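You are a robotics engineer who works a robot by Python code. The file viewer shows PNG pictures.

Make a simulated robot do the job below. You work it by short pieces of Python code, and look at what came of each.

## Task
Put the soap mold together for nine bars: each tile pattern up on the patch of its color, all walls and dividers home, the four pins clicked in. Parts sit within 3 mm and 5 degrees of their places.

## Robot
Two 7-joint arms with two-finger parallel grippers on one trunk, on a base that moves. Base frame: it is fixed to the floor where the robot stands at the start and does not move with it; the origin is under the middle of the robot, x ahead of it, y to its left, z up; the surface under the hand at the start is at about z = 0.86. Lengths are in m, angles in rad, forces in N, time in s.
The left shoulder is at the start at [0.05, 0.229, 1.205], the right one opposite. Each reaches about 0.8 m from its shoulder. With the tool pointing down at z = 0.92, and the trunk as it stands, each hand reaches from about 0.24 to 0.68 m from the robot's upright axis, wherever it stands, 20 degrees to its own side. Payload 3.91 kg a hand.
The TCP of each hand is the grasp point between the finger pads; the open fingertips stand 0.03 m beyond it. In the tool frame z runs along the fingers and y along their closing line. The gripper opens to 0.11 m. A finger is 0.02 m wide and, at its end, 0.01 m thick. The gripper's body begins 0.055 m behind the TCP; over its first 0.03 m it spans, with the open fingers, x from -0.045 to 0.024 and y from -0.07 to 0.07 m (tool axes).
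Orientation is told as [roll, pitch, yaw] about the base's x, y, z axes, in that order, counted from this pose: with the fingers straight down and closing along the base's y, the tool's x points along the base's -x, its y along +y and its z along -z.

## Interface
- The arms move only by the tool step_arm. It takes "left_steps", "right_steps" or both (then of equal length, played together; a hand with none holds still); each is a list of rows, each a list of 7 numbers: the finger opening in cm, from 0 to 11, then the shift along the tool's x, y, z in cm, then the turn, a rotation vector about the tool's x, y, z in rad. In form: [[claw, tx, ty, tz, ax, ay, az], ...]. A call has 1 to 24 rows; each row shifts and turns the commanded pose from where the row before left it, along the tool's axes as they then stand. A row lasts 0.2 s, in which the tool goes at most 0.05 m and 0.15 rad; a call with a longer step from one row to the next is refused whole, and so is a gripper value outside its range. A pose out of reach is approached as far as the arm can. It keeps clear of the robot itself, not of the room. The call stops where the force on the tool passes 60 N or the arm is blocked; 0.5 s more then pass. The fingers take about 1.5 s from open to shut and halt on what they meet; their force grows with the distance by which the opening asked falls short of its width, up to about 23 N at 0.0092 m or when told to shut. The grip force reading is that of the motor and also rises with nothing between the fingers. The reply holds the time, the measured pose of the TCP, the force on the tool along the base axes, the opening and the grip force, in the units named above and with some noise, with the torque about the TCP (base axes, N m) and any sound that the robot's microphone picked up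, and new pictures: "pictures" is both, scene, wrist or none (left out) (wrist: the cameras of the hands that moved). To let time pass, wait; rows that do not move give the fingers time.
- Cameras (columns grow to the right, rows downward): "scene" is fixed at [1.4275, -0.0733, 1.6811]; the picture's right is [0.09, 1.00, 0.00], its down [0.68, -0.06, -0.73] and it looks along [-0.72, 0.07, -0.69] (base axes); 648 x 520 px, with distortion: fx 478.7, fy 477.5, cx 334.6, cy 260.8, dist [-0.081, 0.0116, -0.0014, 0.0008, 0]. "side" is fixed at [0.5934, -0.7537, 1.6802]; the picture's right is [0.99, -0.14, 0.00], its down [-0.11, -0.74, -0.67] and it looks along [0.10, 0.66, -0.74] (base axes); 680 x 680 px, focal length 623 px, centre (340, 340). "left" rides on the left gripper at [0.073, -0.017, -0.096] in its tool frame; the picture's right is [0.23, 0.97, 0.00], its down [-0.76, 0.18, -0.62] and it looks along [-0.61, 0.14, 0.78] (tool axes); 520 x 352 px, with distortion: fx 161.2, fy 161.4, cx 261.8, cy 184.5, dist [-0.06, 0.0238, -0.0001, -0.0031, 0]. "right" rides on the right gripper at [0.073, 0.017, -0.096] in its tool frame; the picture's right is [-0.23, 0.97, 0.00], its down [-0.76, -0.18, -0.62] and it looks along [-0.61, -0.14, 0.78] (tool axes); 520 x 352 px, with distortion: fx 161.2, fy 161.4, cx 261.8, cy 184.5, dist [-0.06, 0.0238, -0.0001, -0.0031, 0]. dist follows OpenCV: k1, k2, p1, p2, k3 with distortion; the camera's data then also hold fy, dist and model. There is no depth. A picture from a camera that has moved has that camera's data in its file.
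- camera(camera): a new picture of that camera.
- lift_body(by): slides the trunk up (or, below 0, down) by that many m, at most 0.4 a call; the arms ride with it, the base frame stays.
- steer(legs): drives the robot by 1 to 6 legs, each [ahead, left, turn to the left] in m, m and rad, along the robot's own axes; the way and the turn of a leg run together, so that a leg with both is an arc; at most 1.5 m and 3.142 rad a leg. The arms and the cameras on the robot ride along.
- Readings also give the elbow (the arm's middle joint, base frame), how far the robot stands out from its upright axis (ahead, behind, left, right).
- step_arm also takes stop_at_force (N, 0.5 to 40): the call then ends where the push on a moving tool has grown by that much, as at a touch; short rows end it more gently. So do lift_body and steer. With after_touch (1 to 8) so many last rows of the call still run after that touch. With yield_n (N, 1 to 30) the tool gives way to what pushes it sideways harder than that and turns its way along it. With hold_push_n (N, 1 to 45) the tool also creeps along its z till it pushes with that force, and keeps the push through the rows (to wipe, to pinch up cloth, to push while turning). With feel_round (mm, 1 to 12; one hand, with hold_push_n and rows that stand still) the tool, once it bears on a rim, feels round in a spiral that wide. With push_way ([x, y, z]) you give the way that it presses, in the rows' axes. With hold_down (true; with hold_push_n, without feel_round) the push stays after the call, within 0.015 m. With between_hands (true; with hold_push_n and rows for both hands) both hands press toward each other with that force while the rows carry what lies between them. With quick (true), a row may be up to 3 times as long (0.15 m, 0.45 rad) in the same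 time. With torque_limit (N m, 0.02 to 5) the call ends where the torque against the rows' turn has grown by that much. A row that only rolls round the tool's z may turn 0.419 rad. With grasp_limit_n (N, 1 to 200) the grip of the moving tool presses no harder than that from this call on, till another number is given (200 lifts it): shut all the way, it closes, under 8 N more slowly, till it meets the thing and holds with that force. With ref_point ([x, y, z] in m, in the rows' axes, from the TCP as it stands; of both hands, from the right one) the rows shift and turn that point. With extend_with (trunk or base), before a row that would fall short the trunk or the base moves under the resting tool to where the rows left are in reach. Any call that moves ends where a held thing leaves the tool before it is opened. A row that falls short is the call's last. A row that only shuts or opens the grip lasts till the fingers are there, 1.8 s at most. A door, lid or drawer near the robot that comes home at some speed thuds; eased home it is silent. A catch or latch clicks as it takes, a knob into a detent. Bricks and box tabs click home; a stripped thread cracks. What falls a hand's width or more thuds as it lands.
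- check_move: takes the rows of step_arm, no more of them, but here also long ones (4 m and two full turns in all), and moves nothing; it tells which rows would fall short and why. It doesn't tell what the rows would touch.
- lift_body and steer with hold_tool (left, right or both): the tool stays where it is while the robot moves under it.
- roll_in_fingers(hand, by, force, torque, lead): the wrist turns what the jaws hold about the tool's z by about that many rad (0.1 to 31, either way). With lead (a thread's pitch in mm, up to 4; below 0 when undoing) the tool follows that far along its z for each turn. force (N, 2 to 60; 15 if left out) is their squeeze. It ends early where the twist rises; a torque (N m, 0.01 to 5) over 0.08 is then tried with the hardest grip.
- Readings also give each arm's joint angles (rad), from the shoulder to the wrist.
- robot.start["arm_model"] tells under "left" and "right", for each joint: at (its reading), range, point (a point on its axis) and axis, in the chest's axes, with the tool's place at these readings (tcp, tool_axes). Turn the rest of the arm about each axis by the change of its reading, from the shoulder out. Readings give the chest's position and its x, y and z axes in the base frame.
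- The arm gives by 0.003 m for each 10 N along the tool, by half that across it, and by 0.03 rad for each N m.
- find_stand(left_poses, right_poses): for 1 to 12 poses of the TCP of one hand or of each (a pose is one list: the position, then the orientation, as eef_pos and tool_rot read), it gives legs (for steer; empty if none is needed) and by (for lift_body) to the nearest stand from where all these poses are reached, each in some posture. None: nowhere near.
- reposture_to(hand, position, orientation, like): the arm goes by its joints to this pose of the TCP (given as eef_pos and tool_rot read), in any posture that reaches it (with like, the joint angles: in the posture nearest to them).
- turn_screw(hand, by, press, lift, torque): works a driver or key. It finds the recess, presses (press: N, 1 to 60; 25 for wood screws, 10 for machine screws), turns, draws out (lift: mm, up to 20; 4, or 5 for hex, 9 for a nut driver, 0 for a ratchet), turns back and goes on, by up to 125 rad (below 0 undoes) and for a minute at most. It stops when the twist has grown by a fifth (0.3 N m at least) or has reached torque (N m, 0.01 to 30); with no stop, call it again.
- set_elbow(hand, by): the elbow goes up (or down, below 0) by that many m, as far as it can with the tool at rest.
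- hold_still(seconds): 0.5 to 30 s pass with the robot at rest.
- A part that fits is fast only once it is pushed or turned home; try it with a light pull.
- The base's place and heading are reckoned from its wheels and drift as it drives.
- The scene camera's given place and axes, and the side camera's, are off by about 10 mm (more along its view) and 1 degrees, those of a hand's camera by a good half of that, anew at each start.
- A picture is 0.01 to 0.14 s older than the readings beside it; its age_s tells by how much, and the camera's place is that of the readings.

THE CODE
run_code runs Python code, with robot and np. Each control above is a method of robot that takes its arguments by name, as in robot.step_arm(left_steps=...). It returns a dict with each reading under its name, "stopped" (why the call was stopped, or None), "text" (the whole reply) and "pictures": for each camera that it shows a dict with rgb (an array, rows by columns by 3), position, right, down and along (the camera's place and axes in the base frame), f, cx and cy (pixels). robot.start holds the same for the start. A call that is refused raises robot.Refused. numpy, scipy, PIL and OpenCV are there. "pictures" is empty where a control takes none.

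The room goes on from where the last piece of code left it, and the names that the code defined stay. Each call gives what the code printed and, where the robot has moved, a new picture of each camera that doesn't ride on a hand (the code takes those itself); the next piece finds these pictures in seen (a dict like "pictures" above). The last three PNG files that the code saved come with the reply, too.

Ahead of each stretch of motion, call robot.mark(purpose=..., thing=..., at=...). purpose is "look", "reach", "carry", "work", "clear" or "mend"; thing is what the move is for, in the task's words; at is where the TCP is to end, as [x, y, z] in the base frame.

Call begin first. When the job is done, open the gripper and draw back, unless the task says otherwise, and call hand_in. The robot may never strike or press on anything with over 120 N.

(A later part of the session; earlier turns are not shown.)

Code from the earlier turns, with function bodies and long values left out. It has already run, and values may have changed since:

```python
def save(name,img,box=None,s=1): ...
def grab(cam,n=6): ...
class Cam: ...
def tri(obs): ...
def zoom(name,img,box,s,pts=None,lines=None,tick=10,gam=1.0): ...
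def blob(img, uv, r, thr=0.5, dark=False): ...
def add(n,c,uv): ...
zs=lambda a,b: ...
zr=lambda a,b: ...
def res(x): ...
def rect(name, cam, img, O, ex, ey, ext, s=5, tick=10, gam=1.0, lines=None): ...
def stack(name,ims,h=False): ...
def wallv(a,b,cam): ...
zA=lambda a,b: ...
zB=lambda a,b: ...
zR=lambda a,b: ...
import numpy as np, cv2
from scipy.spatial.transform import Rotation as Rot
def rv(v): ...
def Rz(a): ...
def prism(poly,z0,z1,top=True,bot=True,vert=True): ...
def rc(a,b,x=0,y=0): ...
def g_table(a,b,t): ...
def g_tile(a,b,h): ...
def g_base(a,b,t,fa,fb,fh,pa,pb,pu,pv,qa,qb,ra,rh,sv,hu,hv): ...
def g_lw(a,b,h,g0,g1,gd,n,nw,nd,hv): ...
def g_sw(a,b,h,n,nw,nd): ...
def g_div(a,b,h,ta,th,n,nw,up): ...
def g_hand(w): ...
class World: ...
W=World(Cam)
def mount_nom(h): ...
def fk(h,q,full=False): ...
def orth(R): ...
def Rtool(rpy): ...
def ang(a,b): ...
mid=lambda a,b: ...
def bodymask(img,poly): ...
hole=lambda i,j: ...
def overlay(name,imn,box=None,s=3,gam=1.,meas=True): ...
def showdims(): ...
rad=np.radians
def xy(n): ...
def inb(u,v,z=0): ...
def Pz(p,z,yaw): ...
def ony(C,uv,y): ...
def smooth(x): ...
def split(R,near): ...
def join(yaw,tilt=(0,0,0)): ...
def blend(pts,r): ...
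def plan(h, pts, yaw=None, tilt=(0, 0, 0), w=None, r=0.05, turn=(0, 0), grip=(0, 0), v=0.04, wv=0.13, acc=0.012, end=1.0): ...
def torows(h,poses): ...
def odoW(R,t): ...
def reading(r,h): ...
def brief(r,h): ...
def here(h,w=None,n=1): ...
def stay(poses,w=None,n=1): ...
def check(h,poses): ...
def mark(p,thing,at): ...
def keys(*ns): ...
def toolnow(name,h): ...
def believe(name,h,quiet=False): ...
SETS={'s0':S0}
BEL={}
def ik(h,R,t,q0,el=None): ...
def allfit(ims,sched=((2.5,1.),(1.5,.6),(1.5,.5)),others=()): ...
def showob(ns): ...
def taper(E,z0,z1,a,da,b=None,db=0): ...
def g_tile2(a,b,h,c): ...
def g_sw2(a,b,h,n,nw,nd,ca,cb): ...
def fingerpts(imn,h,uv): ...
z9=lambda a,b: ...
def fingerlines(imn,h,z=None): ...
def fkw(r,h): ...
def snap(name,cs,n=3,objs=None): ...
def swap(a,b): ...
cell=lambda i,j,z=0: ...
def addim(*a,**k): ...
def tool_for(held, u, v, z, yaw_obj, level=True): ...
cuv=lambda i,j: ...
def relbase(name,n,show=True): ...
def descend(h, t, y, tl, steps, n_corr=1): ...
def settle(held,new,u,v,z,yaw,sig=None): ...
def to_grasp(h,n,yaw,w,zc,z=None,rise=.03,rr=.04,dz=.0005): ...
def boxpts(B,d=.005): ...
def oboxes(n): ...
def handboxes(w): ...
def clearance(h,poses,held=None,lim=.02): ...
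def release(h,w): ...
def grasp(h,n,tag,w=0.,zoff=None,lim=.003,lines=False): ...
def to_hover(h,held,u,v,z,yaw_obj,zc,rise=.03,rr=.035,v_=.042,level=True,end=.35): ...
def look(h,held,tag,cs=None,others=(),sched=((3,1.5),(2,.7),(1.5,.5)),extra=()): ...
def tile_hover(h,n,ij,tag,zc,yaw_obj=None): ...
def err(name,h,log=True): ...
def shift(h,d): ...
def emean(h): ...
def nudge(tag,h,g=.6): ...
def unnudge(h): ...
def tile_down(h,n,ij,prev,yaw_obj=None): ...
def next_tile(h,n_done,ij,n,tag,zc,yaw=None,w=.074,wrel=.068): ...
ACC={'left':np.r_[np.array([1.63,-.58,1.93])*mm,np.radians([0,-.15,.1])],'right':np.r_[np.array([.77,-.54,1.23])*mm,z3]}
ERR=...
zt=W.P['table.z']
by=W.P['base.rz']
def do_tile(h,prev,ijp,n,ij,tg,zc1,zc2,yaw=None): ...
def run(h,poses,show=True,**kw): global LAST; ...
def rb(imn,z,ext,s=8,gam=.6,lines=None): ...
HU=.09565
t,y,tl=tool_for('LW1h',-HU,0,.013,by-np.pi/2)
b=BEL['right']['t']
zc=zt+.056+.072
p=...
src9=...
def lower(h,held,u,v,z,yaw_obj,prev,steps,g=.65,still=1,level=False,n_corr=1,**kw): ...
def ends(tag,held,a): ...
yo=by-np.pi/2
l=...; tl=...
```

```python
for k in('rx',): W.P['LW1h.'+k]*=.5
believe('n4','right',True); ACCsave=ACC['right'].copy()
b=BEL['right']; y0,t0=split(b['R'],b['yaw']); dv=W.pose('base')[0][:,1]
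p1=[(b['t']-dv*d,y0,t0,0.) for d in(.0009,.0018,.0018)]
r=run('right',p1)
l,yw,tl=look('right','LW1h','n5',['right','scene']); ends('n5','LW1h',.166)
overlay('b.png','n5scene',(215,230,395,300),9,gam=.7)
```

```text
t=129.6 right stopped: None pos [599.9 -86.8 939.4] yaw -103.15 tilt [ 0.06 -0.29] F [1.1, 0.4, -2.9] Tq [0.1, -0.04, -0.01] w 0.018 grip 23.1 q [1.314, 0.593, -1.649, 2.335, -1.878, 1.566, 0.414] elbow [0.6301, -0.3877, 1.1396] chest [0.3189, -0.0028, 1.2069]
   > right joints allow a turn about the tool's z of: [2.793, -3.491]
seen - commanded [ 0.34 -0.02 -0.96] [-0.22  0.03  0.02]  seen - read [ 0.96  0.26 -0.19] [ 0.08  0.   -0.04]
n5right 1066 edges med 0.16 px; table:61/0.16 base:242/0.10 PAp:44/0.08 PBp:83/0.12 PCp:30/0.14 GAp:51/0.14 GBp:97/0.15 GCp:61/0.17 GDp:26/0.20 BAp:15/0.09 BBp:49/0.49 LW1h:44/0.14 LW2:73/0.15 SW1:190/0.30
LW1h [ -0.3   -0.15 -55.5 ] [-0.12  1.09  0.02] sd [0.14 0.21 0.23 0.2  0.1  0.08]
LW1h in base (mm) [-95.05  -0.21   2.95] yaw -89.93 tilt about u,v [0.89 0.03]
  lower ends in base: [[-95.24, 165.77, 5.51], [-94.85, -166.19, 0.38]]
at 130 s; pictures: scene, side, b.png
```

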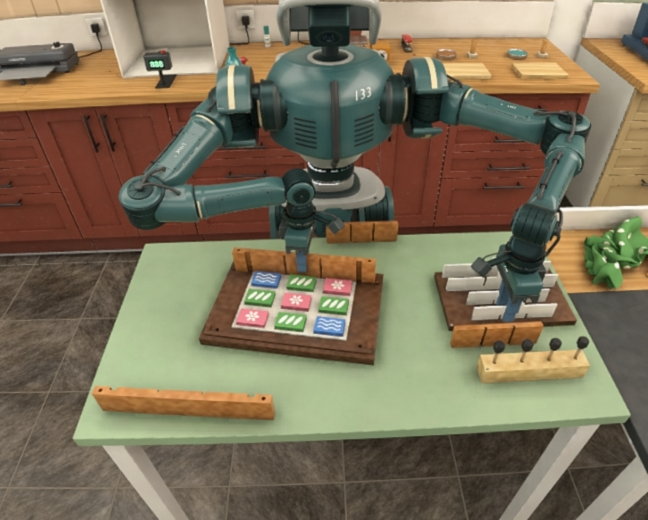

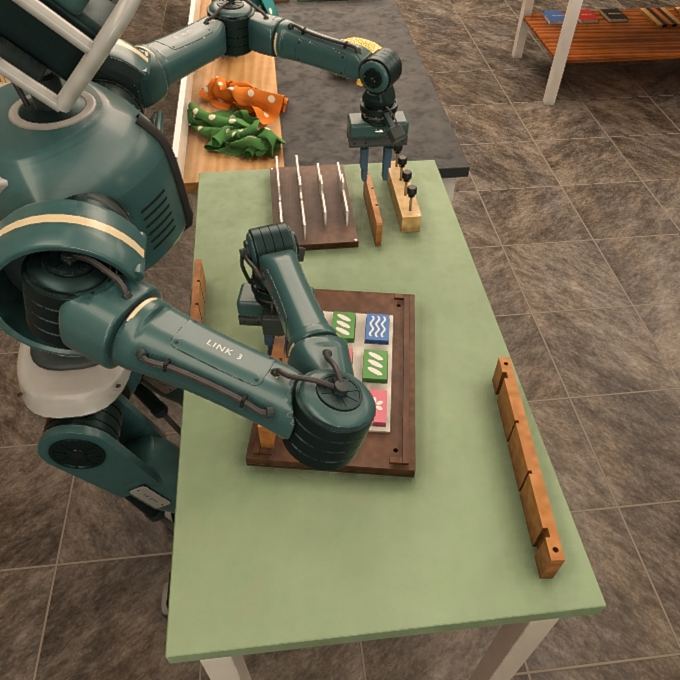

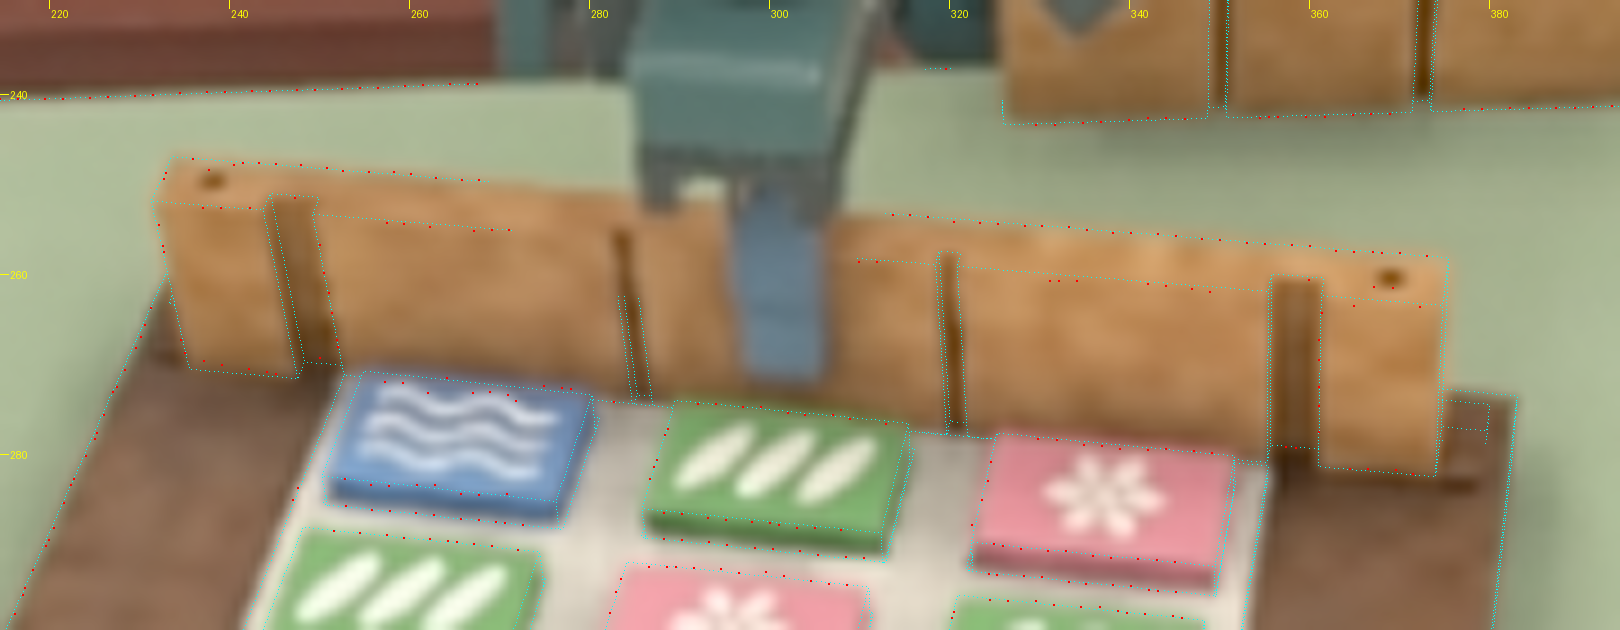

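```python
believe('n5','right',True)
r=lower('right','LW1h',-HU,-.0001,-.0005,yo,None,[.6,.7,.7,.7,.5],still=2,level=False,n_corr=4,stop_at_force=8)
l,yw,tl=look('right','LW1h','n6',['right','scene']); ends('n6','LW1h',.166)
overlay('b.png','n6scene',(215,230,395,300),9,gam=.7)
```

```text
t=131.2 right stopped: None pos [598.9 -86.9 937. ] yaw -103.26 tilt [ 0.  -1.2] F [0.6, 0.1, -1.8] Tq [0.08, -0.03, -0.08] w 0.018 grip 22.6 q [1.312, 0.581, -1.655, 2.323, -1.874, 1.573, 0.417] elbow [0.6299, -0.3831, 1.1402] chest [0.3188, -0.0029, 1.2069]
   > right joints allow a turn about the tool's z of: [2.793, -3.491]
seen - commanded [ 0.04 -0.34  1.07] [ 0.13  0.19 -0.02]  seen - read [ 1.33  0.88 -0.39] [0.11 0.06 0.05]
n6right 1169 edges med 0.15 px; table:65/0.20 base:273/0.11 PAp:49/0.12 PBp:87/0.12 PCp:29/0.08 GAp:50/0.22 GBp:101/0.13 GCp:67/0.21 GDp:24/0.21 BAp:13/0.05 BBp:50/0.52 LW1h:95/0.11 LW2:66/0.13 SW1:200/0.22
LW1h [ -0.15  -0.51 -55.54] [-0.53  1.01 -0.07] sd [0.14 0.15 0.22 0.15 0.1  0.08]
LW1h in base (mm) [-96.1   -0.49   0.52] yaw -90.12 tilt about u,v [-0.    0.62]
  lower ends in base: [[-95.77, 165.51, 0.51], [-96.44, -166.49, 0.53]]
at 131 s; pictures: scene, side, b.png
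```

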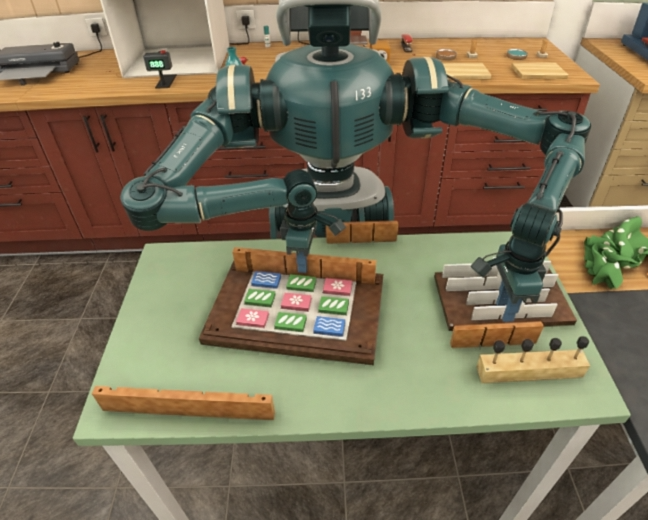

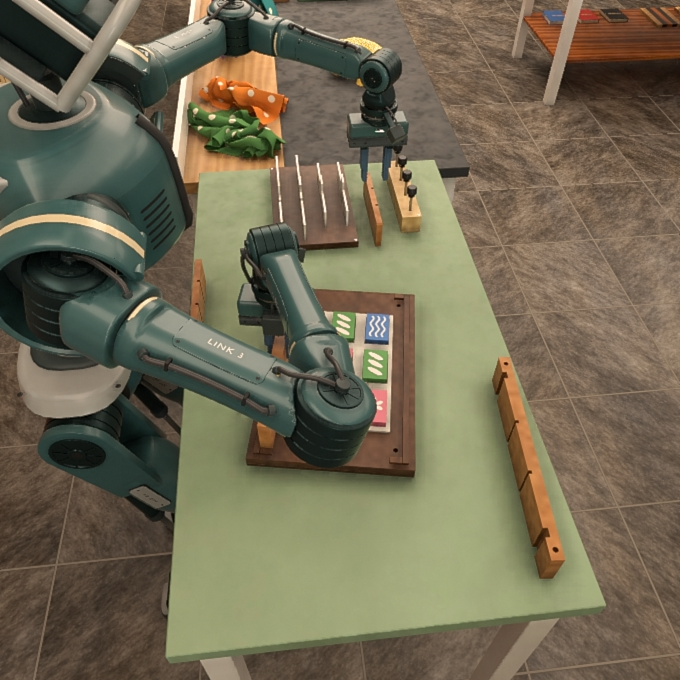

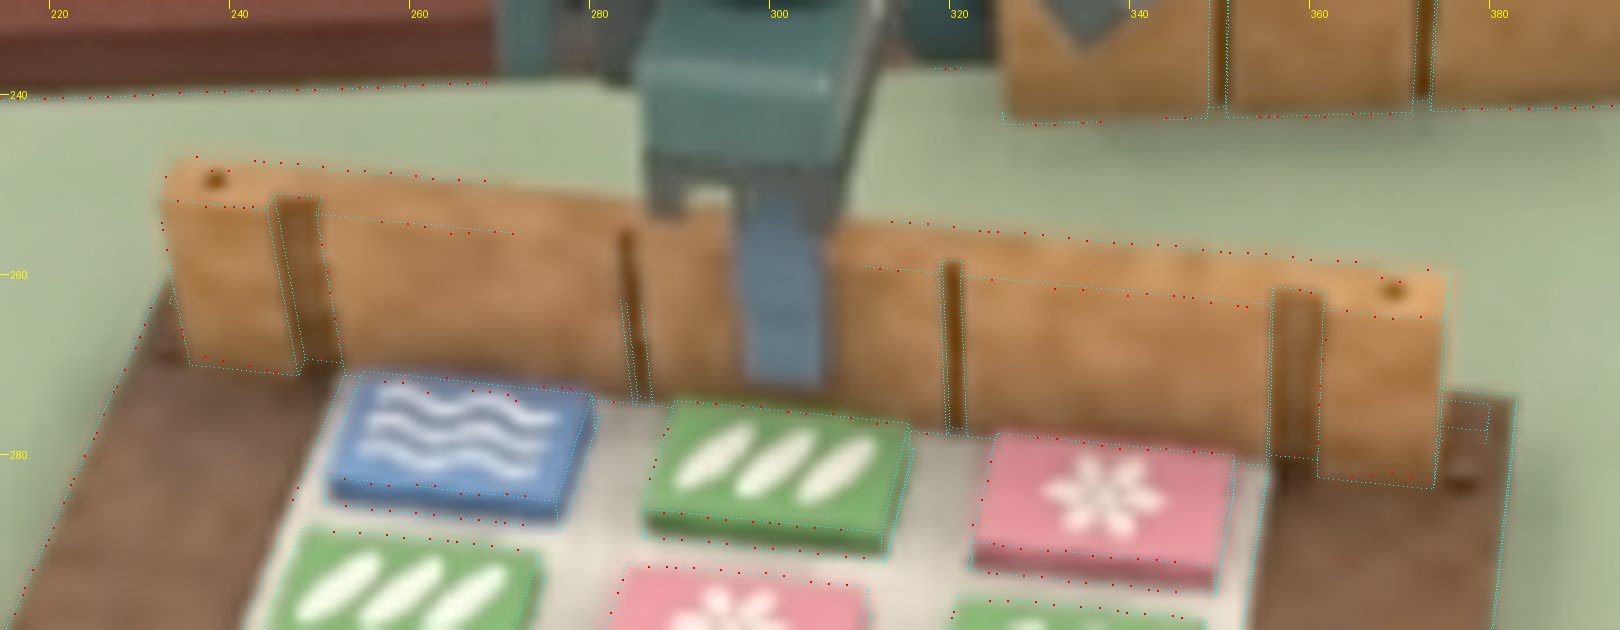

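```python
def rebase(h,tag,f=1.):
    R,t=toolnow(tag,h); b=BEL[h]; e=np.r_[t-b['t'],Rot.from_matrix(R@b['R'].T).as_rotvec()]
    shift(h,f*e); ACC[h]=np.zeros(6); ERR[h]={'0':np.zeros(6)}
rebase('right','n6',.6)
b=BEL['right']; y0,t0=split(b['R'],b['yaw'])
r=run('right',stay([(b['t']+dv*.0003-[0,0,.0005],y0,t0,0.)]))
mark('clear','long wall',BEL['right']['t']+[0,0,.06])
release('right',.032); settle('LW1h','LW1p',-HU,0,0,-np.pi/2,sig=[.0015,.0015,.0003,.01,.003,.01])
b=BEL['right']['t']; g=np.array([*xy('LW2'),zt+.056]); zc=zt+.135
p=plan('right',[[b[0],b[1],zc],[g[0],g[1],zc],g],W.P['LW2.rz']-np.pi,w=.036,r=[.018,.035],turn=(.04,.05),grip=(.05,.05),v=.042,end=.5)
c=clearance('right',p,lim=.015); txt=robot.check_move(right_steps=torows('right',p))['text']; print(txt)
if 'every row' in txt:
    mark('reach','long wall',g); r=run('right',stay(p))
    grasp('right','LW2','o1')
    s=snap('o1s',['side','scene']); W.fit(s,keys('LW1p')); showob(['LW1p'])
```

```text
t=131.7 right stopped: None pos [599.  -86.8 936.8] yaw -103.26 tilt [ 0.   -0.92] F [0.0, 0.1, -0.2] Tq [0.23, -0.1, 0.0] w 0.018 grip 23.0 q [1.311, 0.581, -1.655, 2.323, -1.876, 1.571, 0.415] elbow [0.6295, -0.3856, 1.1377] chest [0.3188, -0.0029, 1.2069]
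   > right joints allow a turn about the tool's z of: [2.793, -3.491]
clearance (row:mm): {'hand-GAp': '0:14', 'hand-LW1p': '0:7 1:7 2:7', 'hand-LW2': '14:9 15:9 16:9 17:9'}
every row is in reach
t=136.5 right stopped: None pos [ 928.5 -324.2  915.5] yaw -97.42 tilt [0.34 0.11] F [0.3, 0.2, 0.4] Tq [-0.04, 0.01, -0.02] w 0.0356 grip 0.1 q [1.347, 0.595, -1.48, 0.866, -1.689, 1.417, -1.168] elbow [0.6321, -0.3882, 1.1543] chest [0.318, -0.0031, 1.2094]
   > right joints allow a turn about the tool's z of: [4.189, -1.745]
seen - commanded [-1.35 -0.43  1.21] [ 0.1  -0.32 -0.17]  seen - read [1.57 0.81 0.4 ] [ 0.03  0.05 -0.05]
o1right 651 edges med 0.16 px; table:112/0.19 base:281/0.12 PAp:13/0.46 LW2:245/0.20
LW2 in hand [ -0.5   1.  -57.2] yaw 180.2
t=137.3 right stopped: None pos [ 928.5 -324.1  915.5] yaw -97.42 tilt [0.34 0.11] F [-0.1, 0.3, 0.1] Tq [0.01, 0.02, 0.05] w 0.0176 grip 22.9 q [1.347, 0.595, -1.48, 0.866, -1.689, 1.417, -1.168] elbow [0.6321, -0.3882, 1.1543] chest [0.3181, -0.0031, 1.2094]
   > right joints allow a turn about the tool's z of: [4.189, -1.745]
LW1p [-96.02  -0.31  -0.1 ] [-1.300e-01 -7.000e-02 -8.994e+01] sd [0.33 0.16 0.18 0.27 0.1  0.1 ]
at 137 s; pictures: scene, side
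```

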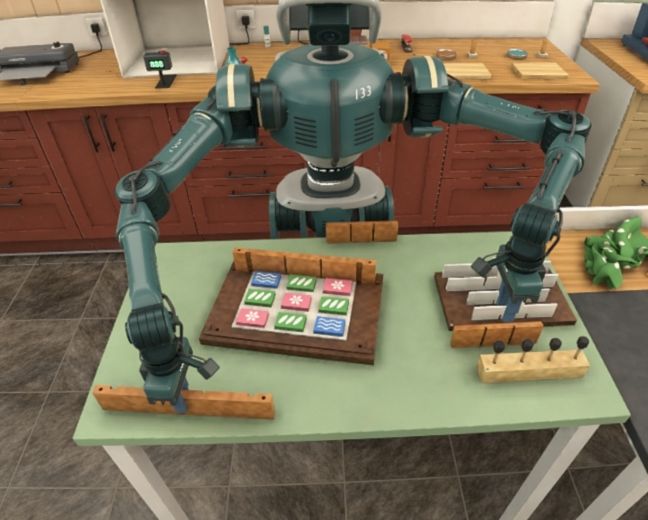

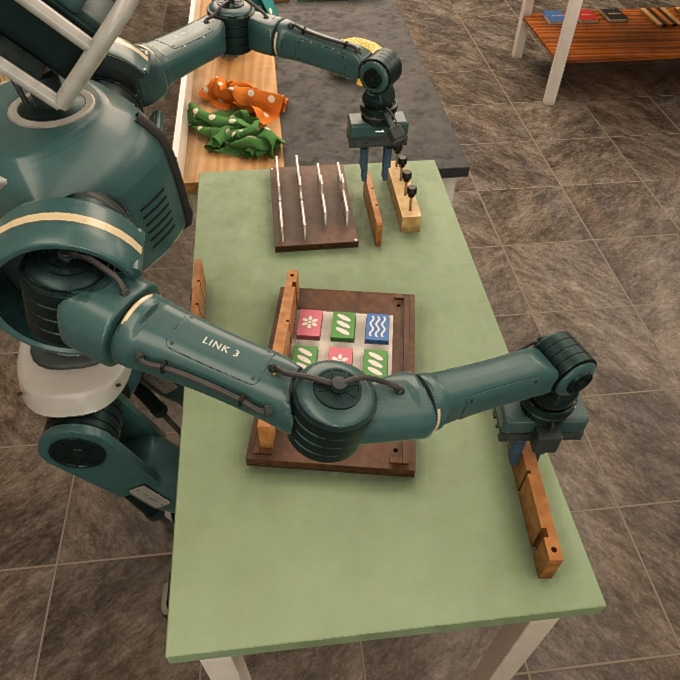

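```python
yo=by+np.pi/2; unnudge('right')
t,y,tl=tool_for('LW2h',HU,0,.013,yo); y-=2*np.pi*np.round((y-BEL['right']['yaw'])/(2*np.pi)); b=BEL['right']['t']; zc=zt+.056+.066
p=plan('right',[[b[0],b[1],zc],[t[0],t[1],zc],t],y,tl,r=[.03,.015],turn=(.04,.04),v=.035,wv=.115,end=.3)
c=clearance('right',p,'LW2h',.02); txt=robot.check_move(right_steps=torows('right',p))['text']; print(txt,np.degrees(y))
if 'every row' in txt:
    mark('carry','long wall',t-[0,0,.013])
    r=run('right',stay(p,n=2))
    for k,sg in(('x',.003),('z',.002),('ry',.05)): W.prior['LW2h.'+k]=(W.P['LW2h.'+k],sg)
    look('right','LW2h','o2',['right','side','scene'],sched=((4,2.5),(3,1.5),(2,.7),(1.5,.5)),extra=['LW1p']); ends('o2','LW2h',.166); showob(['LW1p'])
    overlay('a.png','o2right',None,3); overlay('b.png','o2scene',(190,280,400,380),8)
```

```text
clearance (row:mm): {'held-table': '0:2 1:14', 'held-PAp': '12:17 13:10 14:7 15:7', 'held-GBp': '12:18 13:11 14:8 15:8', 'held-BBp': '12:17 13:10 14:8 15:8', 'held-base': '13:16 14:10 15:8'}
every row is in reach -103.20474481466972
t=141.0 right stopped: None pos [ 782.9 -131.   950.6] yaw -103.32 tilt [ 0.   -0.23] F [0.2, -0.9, -2.3] Tq [0.0, -0.02, -0.03] w 0.0176 grip 22.9 q [1.395, 0.62, -1.546, 1.735, -1.728, 1.52, -0.218] elbow [0.6308, -0.3947, 1.1577] chest [0.319, -0.0017, 1.2052]
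   > right joints allow a turn about the tool's z of: [3.316, -2.793]
seen - commanded [-0.96 -0.24 -0.89] [-0.1  -0.03 -0.12]  seen - read [ 2.21  0.52 -0.71] [ 0.18 -0.05  0.01]
o2right 1201 edges med 0.14 px; table:104/0.11 base:290/0.19 PBp:69/0.12 PCp:94/0.17 GAp:67/0.13 GBp:34/0.19 GCp:104/0.13 GDp:15/0.26 BAp:22/0.22 BBp:71/0.20 LW1p:133/0.09 LW2h:197/0.10 SW1:1/0.05
LW2h [ -0.74  -0.4  -57.19] [2.2000e-01 5.0000e-02 1.7994e+02] sd [0.12 0.07 0.14 0.08 0.07 0.03]
LW2h in base (mm) [94.42 -0.27 12.14] yaw 89.83 tilt about u,v [-0.14  0.17]
  lower ends in base: [[93.92, -166.26, 12.55], [94.92, 165.73, 11.74]]
LW1p [-96.59  -0.45   0.19] [-6.3e-01 -7.0e-02 -9.0e+01] sd [0.38 0.09 0.14 0.24 0.08 0.13]
at 141 s; pictures: scene, side, a.png, b.png
```

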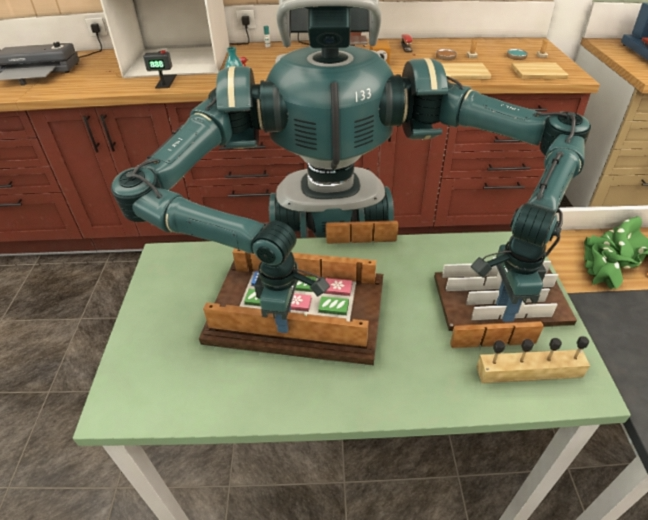

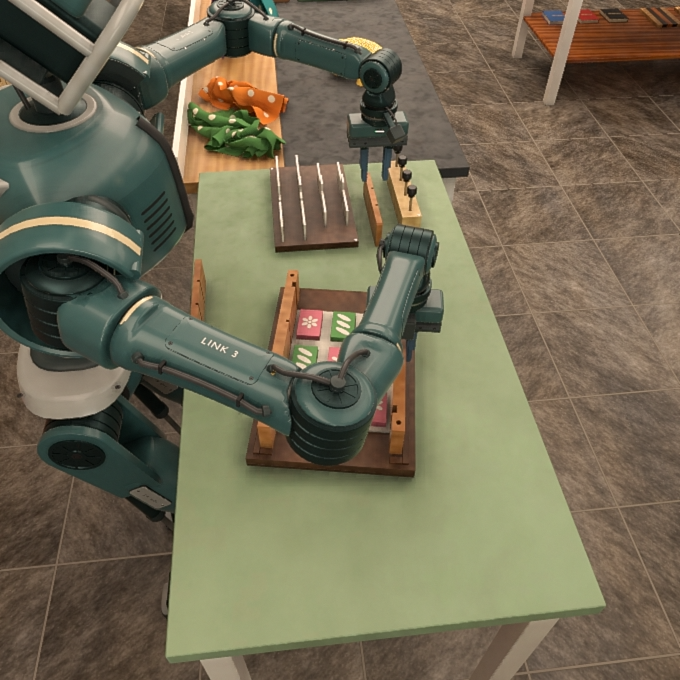

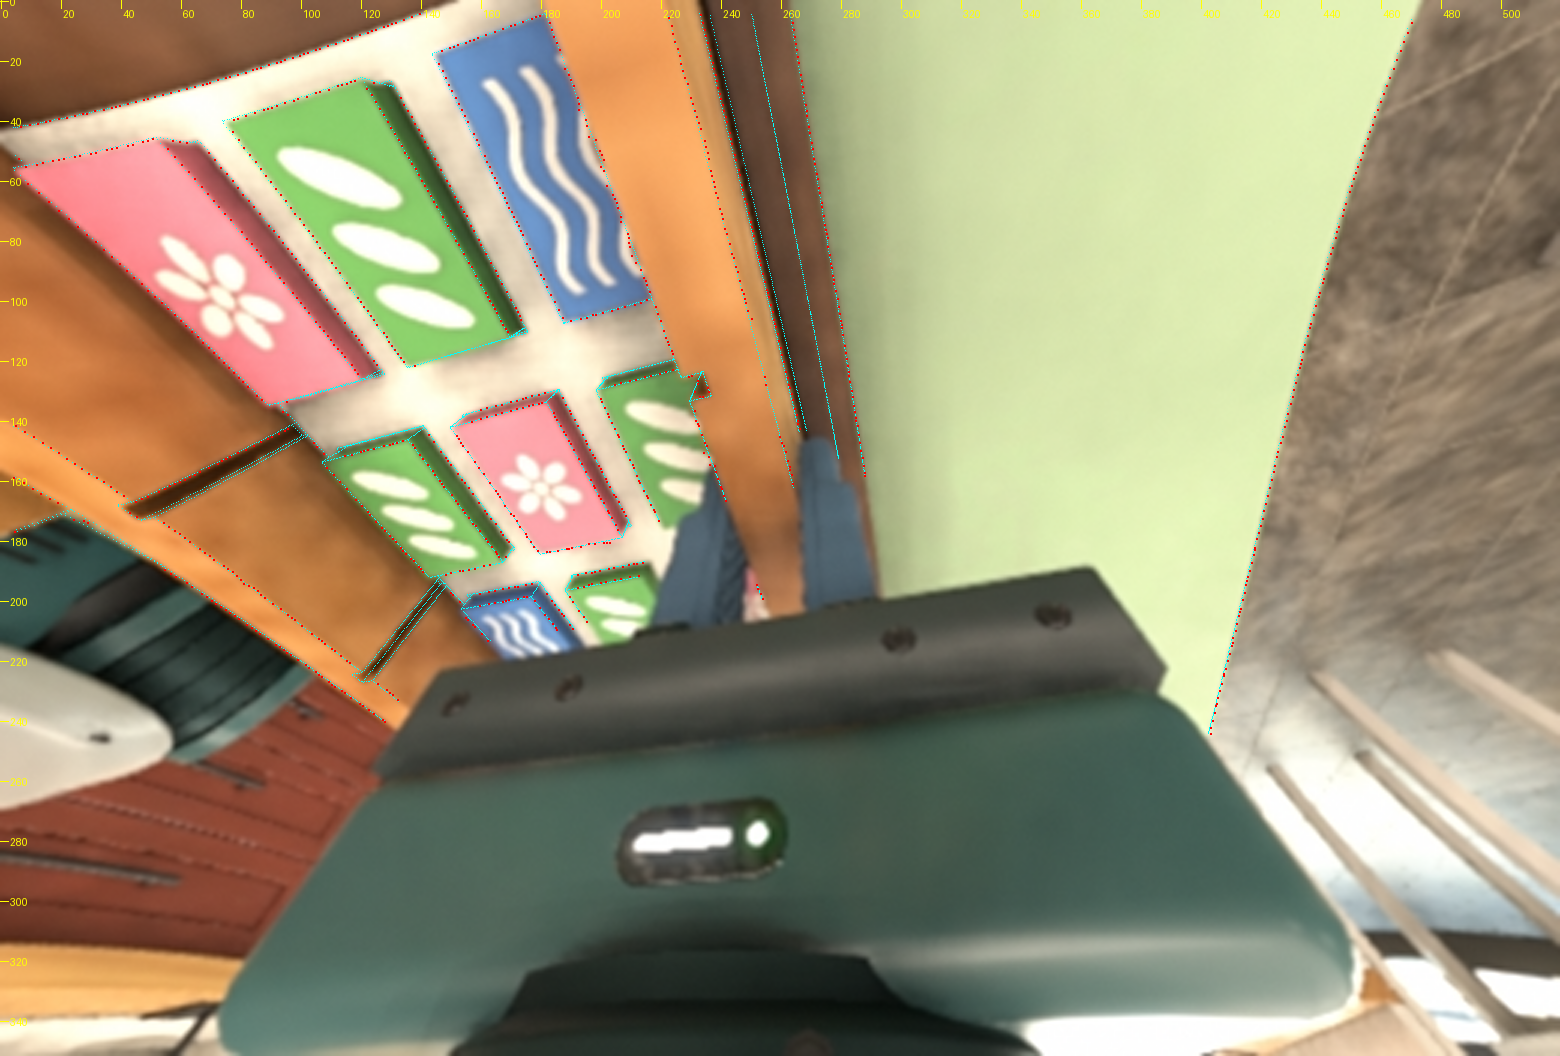

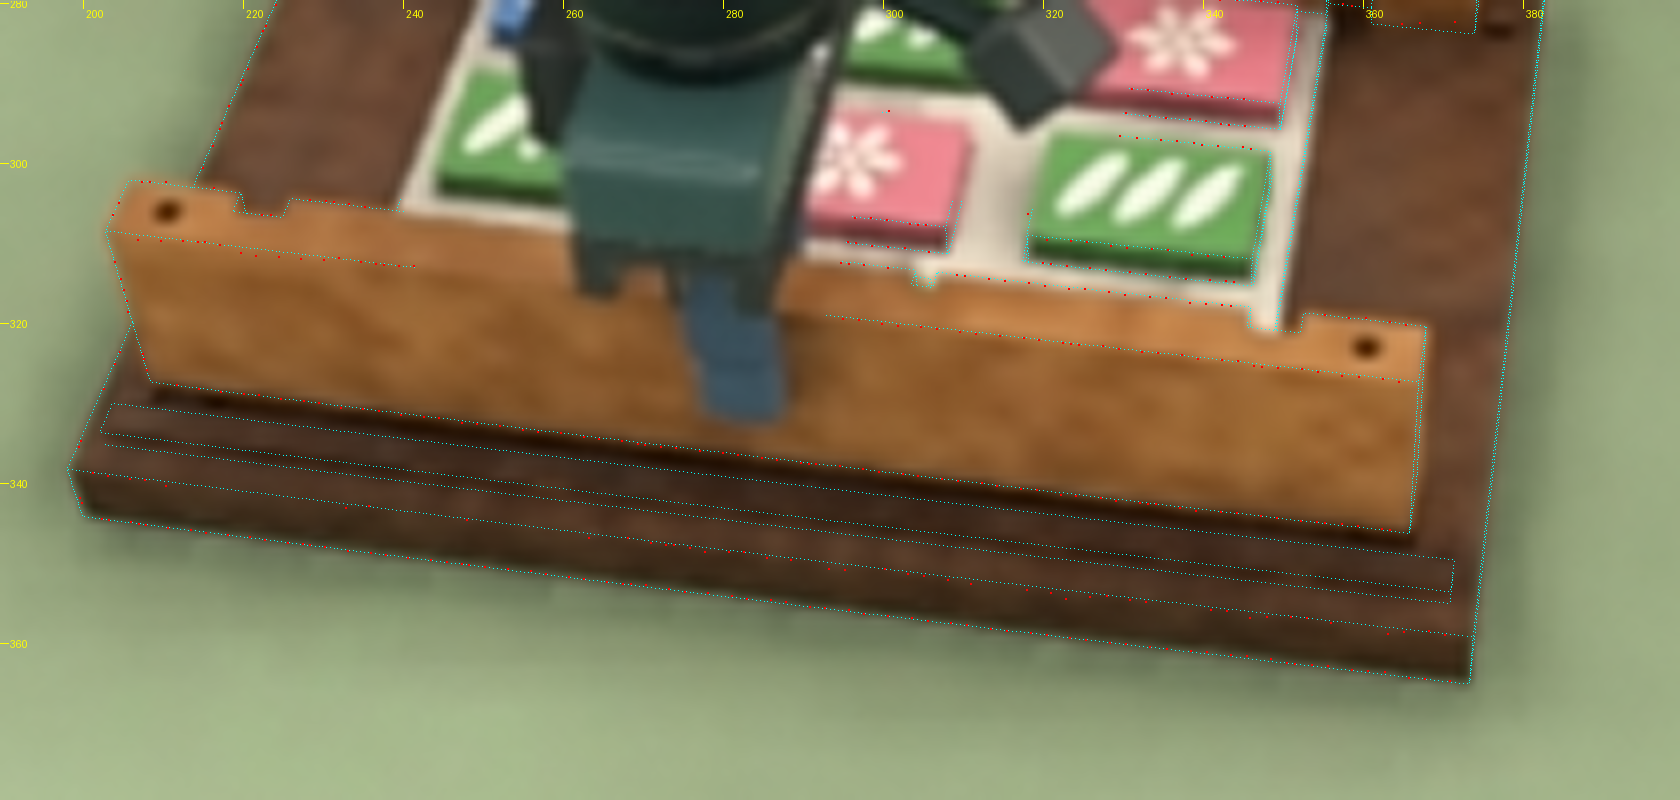

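```python
for k in('rx','ry','z'): W.P['LW1p.'+k]=0; W.prior['LW1p.'+k]=(0,.0002 if k=='z' else .0005)
r=lower('right','LW2h',HU,0,.0075,yo,'o2',[2,2,1.5],g=.75,level=True,show=False)
l,yw,tl=look('right','LW2h','o3',['right','scene'],others=SETS['o2'],extra=['LW1p']); ends('o3','LW2h',.166); showob(['LW1p'])
```

```text
seen - commanded [ 0.68 -0.19  0.98] [-0.04 -0.07 -0.18]  seen - read [1.25 0.4  1.03] [ 0.13 -0.09  0.05]
o3right 1151 edges med 0.17 px; table:107/0.13 base:293/0.15 PBp:76/0.11 PCp:92/0.23 GAp:69/0.10 GBp:37/0.34 GCp:102/0.21 GDp:17/0.25 BAp:19/0.25 BBp:67/0.24 LW1p:137/0.16 LW2h:134/0.19 SW1:1/0.60
LW2h [ -0.78  -0.4  -57.15] [2.5000e-01 6.0000e-02 1.7994e+02] sd [0.09 0.07 0.11 0.07 0.05 0.03]
LW2h in base (mm) [ 9.643e+01 -2.000e-02  8.510e+00] yaw 89.82 tilt about u,v [-0.08  0.17]
  lower ends in base: [[95.91, -166.02, 8.74], [96.96, 165.98, 8.28]]
LW1p [-9.607e+01 -3.800e-01  7.000e-02] [-1.000e-02 -2.000e-02 -9.006e+01] sd [0.18 0.05 0.09 0.03 0.03 0.08]
at 142 s; pictures: scene, side
```

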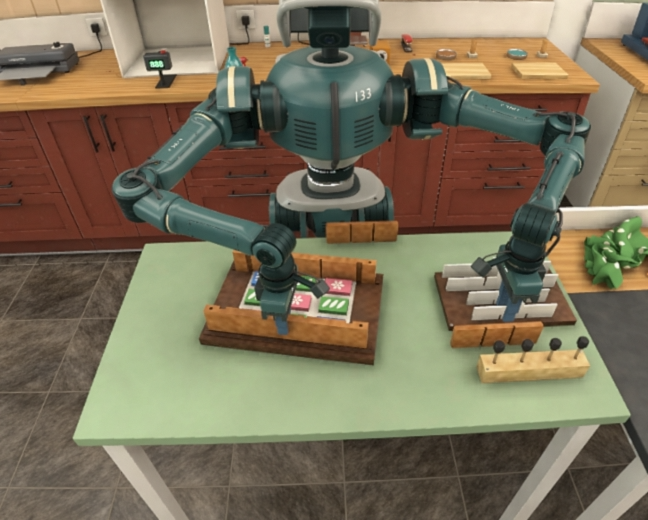

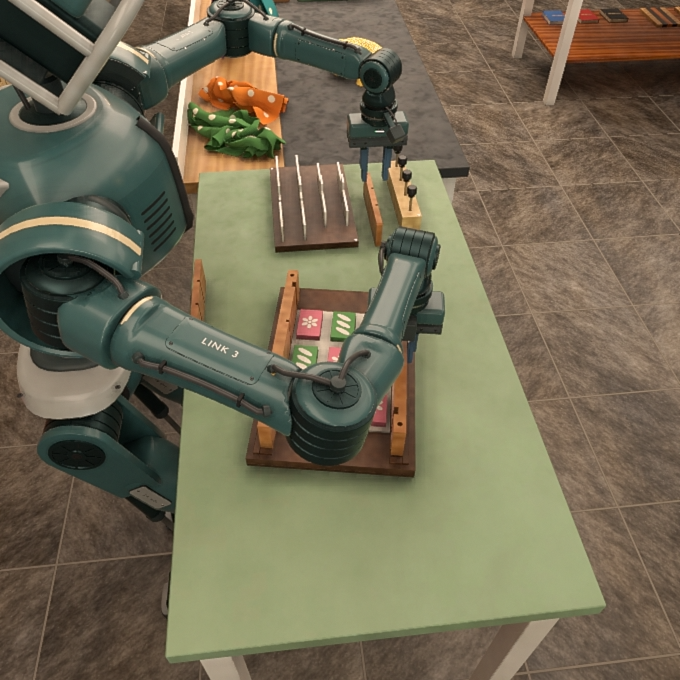

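```python
nudge('o3','right',.7); shift('right',np.r_[0,0,0,0,0,rad(-.06)])
r=lower('right','LW2h',HU,0,.0063,yo,None,[1,1],level=True,show=False)
l,yw,tl=look('right','LW2h','o4',['right','scene'],others=SETS['o2']); ends('o4','LW2h',.166)
if abs(l[0]-HU)+abs(yw-np.pi/2)*.166<.0011 and abs(l[1])<.0008:
    r=lower('right','LW2h',HU,0,-.0006,yo,'o4',[.5,.7,1,1.2,1.3,1.2,.8],g=.7,still=2,level=True,stop_at_force=6)
    l,yw,tl=look('right','LW2h','o5',['right','scene']); ends('o5','LW2h',.166)
```

```text
seen - commanded [-0.28  0.2   0.02] [-0.08 -0.01  0.35]  seen - read [1.8  0.7  0.87] [ 0.15 -0.09 -0.01]
o4right 1163 edges med 0.17 px; table:103/0.11 base:284/0.18 PBp:73/0.10 PCp:90/0.21 GAp:62/0.12 GBp:37/0.29 GCp:104/0.20 GDp:17/0.25 BAp:22/0.19 BBp:74/0.20 LW1p:140/0.19 LW2h:157/0.15
LW2h [ -0.78  -0.42 -57.15] [2.8000e-01 5.0000e-02 1.7994e+02] sd [0.09 0.06 0.11 0.06 0.05 0.03]
LW2h in base (mm) [9.533e+01 5.000e-02 6.320e+00] yaw 90.35 tilt about u,v [-0.13  0.25]
  lower ends in base: [[96.35, -165.95, 6.68], [94.3, 166.05, 5.96]]
at 143 s; pictures: scene, side
```

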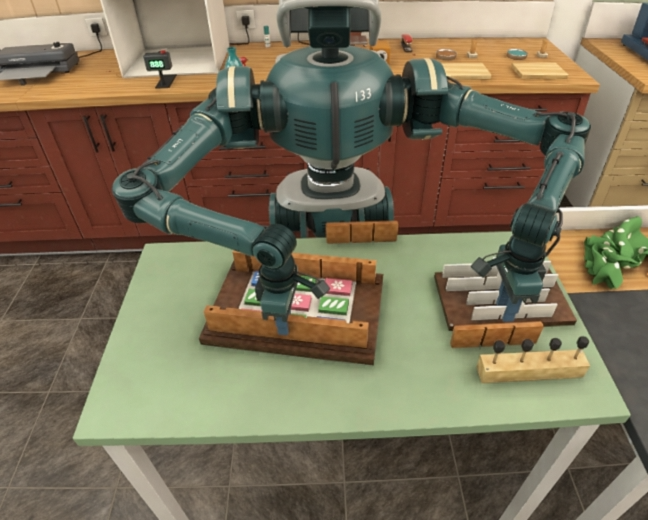

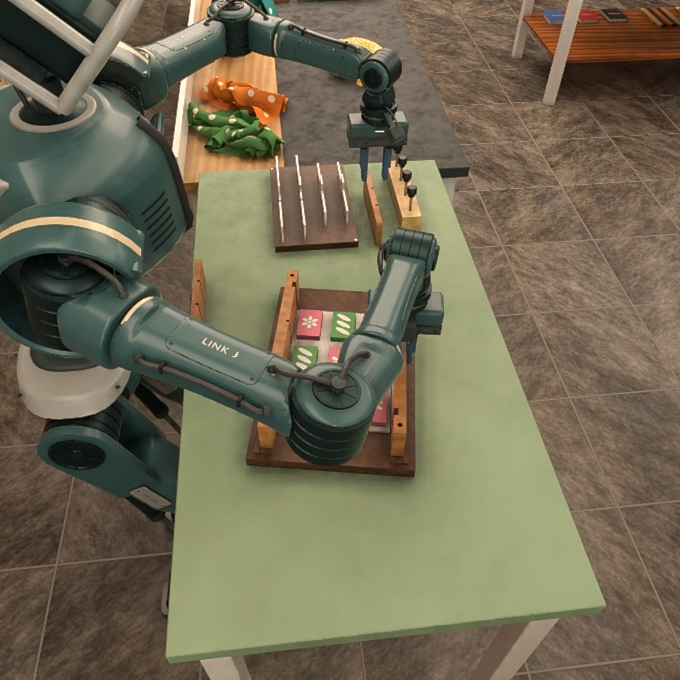

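```python
nudge('o4','right',.55)
r=lower('right','LW2h',HU+.0001,0,-.0006,yo,None,[.4,.6,1,1.2,1.3,1.2,.8],still=2,level=True,stop_at_force=6)
l,yw,tl=look('right','LW2h','o5',['right','scene']); ends('o5','LW2h',.166)
```

```text
t=144.6 right stopped: None pos [ 785.3 -131.5  938.2] yaw -103.32 tilt [-0.11  0.06] F [0.9, 0.9, -1.9] Tq [-0.02, 0.02, 0.02] w 0.0176 grip 23.1 q [1.374, 0.62, -1.553, 1.723, -1.744, 1.496, -0.229] elbow [0.6267, -0.3928, 1.1528] chest [0.3189, -0.0016, 1.2053]
   > right joints allow a turn about the tool's z of: [3.491, -2.793]
seen - commanded [-0.17 -0.25  1.  ] [ 0.3  -0.03 -0.16]  seen - read [ 1.19  0.48 -0.01] [ 0.16 -0.07  0.05]
o5right 1145 edges med 0.16 px; table:106/0.10 base:278/0.16 PBp:75/0.08 PCp:89/0.21 GAp:70/0.12 GBp:38/0.32 GCp:106/0.20 GDp:15/0.34 BAp:18/0.18 BBp:72/0.26 LW1p:139/0.17 LW2h:139/0.15
LW2h [ -0.73  -0.18 -57.11] [1.0000e-01 2.3000e-01 1.7999e+02] sd [0.15 0.26 0.24 0.24 0.12 0.08]
LW2h in base (mm) [ 9.585e+01 -3.000e-02  4.400e-01] yaw 89.89 tilt about u,v [0.07 0.14]
  lower ends in base: [[95.53, -166.03, 0.23], [96.17, 165.97, 0.65]]
at 145 s; pictures: scene, side
```

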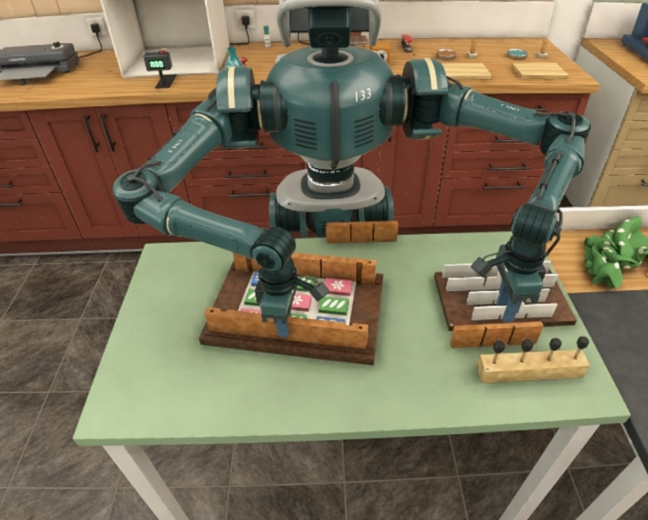

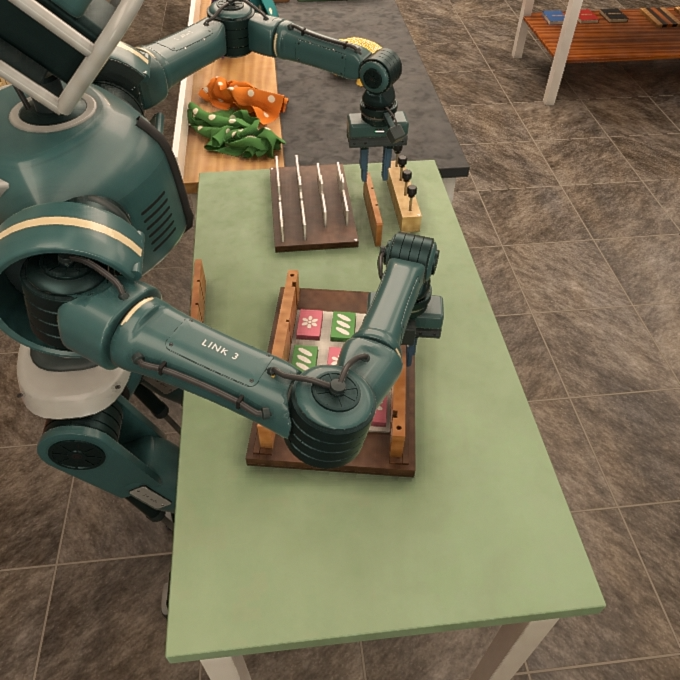

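```python
b=BEL['right']; y0,t0=split(b['R'],b['yaw'])
r=run('right',stay([(b['t']-[0,0,.0008],y0,t0,0.)]))
mark('clear','long wall',[.66,-.27,1.03])
release('right',.032); settle('LW2h','LW2p',.0958,0,0,np.pi/2,sig=[.0015,.0015,.0002,.0005,.0005,.01]); unnudge('right')
b=BEL['right']['t']
p=plan('right',[[b[0],b[1],1.015],[.66,-.27,1.03]],W.P['SW1.rz'],w=.03,r=.025,turn=(.05,0),v=.04)
c=clearance('right',p,lim=.015); r=run('right',p)
s=snap('p0',['right','side','scene']); W.fit(s,keys('p0.right','LW1p','LW2p'),others=['o5right']); showob(['LW1p','LW2p'])
overlay('a.png','p0right',None,3); overlay('b.png','p0side',(230,250,430,480),6)
```

```text
t=145.1 right stopped: None pos [ 785.2 -131.4  938.2] yaw -103.32 tilt [-0.    0.06] F [-0.9, 0.0, 1.5] Tq [-0.04, 0.01, -0.01] w 0.0176 grip 22.3 q [1.372, 0.62, -1.555, 1.723, -1.745, 1.496, -0.229] elbow [0.6301, -0.3971, 1.1527] chest [0.3186, -0.0016, 1.2053]
   > right joints allow a turn about the tool's z of: [3.491, -2.793]
clearance (row:mm): {'hand-LW2p': '0:7 1:7 2:8'}
t=148.6 right stopped: None pos [ 659.  -271.9 1032.4] yaw -92.72 tilt [ 0.17 -0.23] F [-0.3, 0.1, -0.3] Tq [0.05, -0.01, 0.02] w 0.0305 grip 0.0 q [1.471, 1.264, -1.396, 2.299, -1.543, 1.653, -0.489] elbow [0.4821, -0.5236, 1.1966] chest [0.3189, -0.0016, 1.2052]
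   > right joints allow a turn about the tool's z of: [3.491, -2.443]
LW1p [-95.94  -0.39   0.14] [-1.000e-02 -1.000e-02 -9.006e+01] sd [0.14 0.06 0.09 0.03 0.03 0.05]
LW2p [95.63 -0.73  0.21] [ 0.000e+00 -1.000e-02  8.995e+01] sd [0.08 0.09 0.1  0.03 0.02 0.04]
at 149 s; pictures: scene, side, a.png, b.png
```

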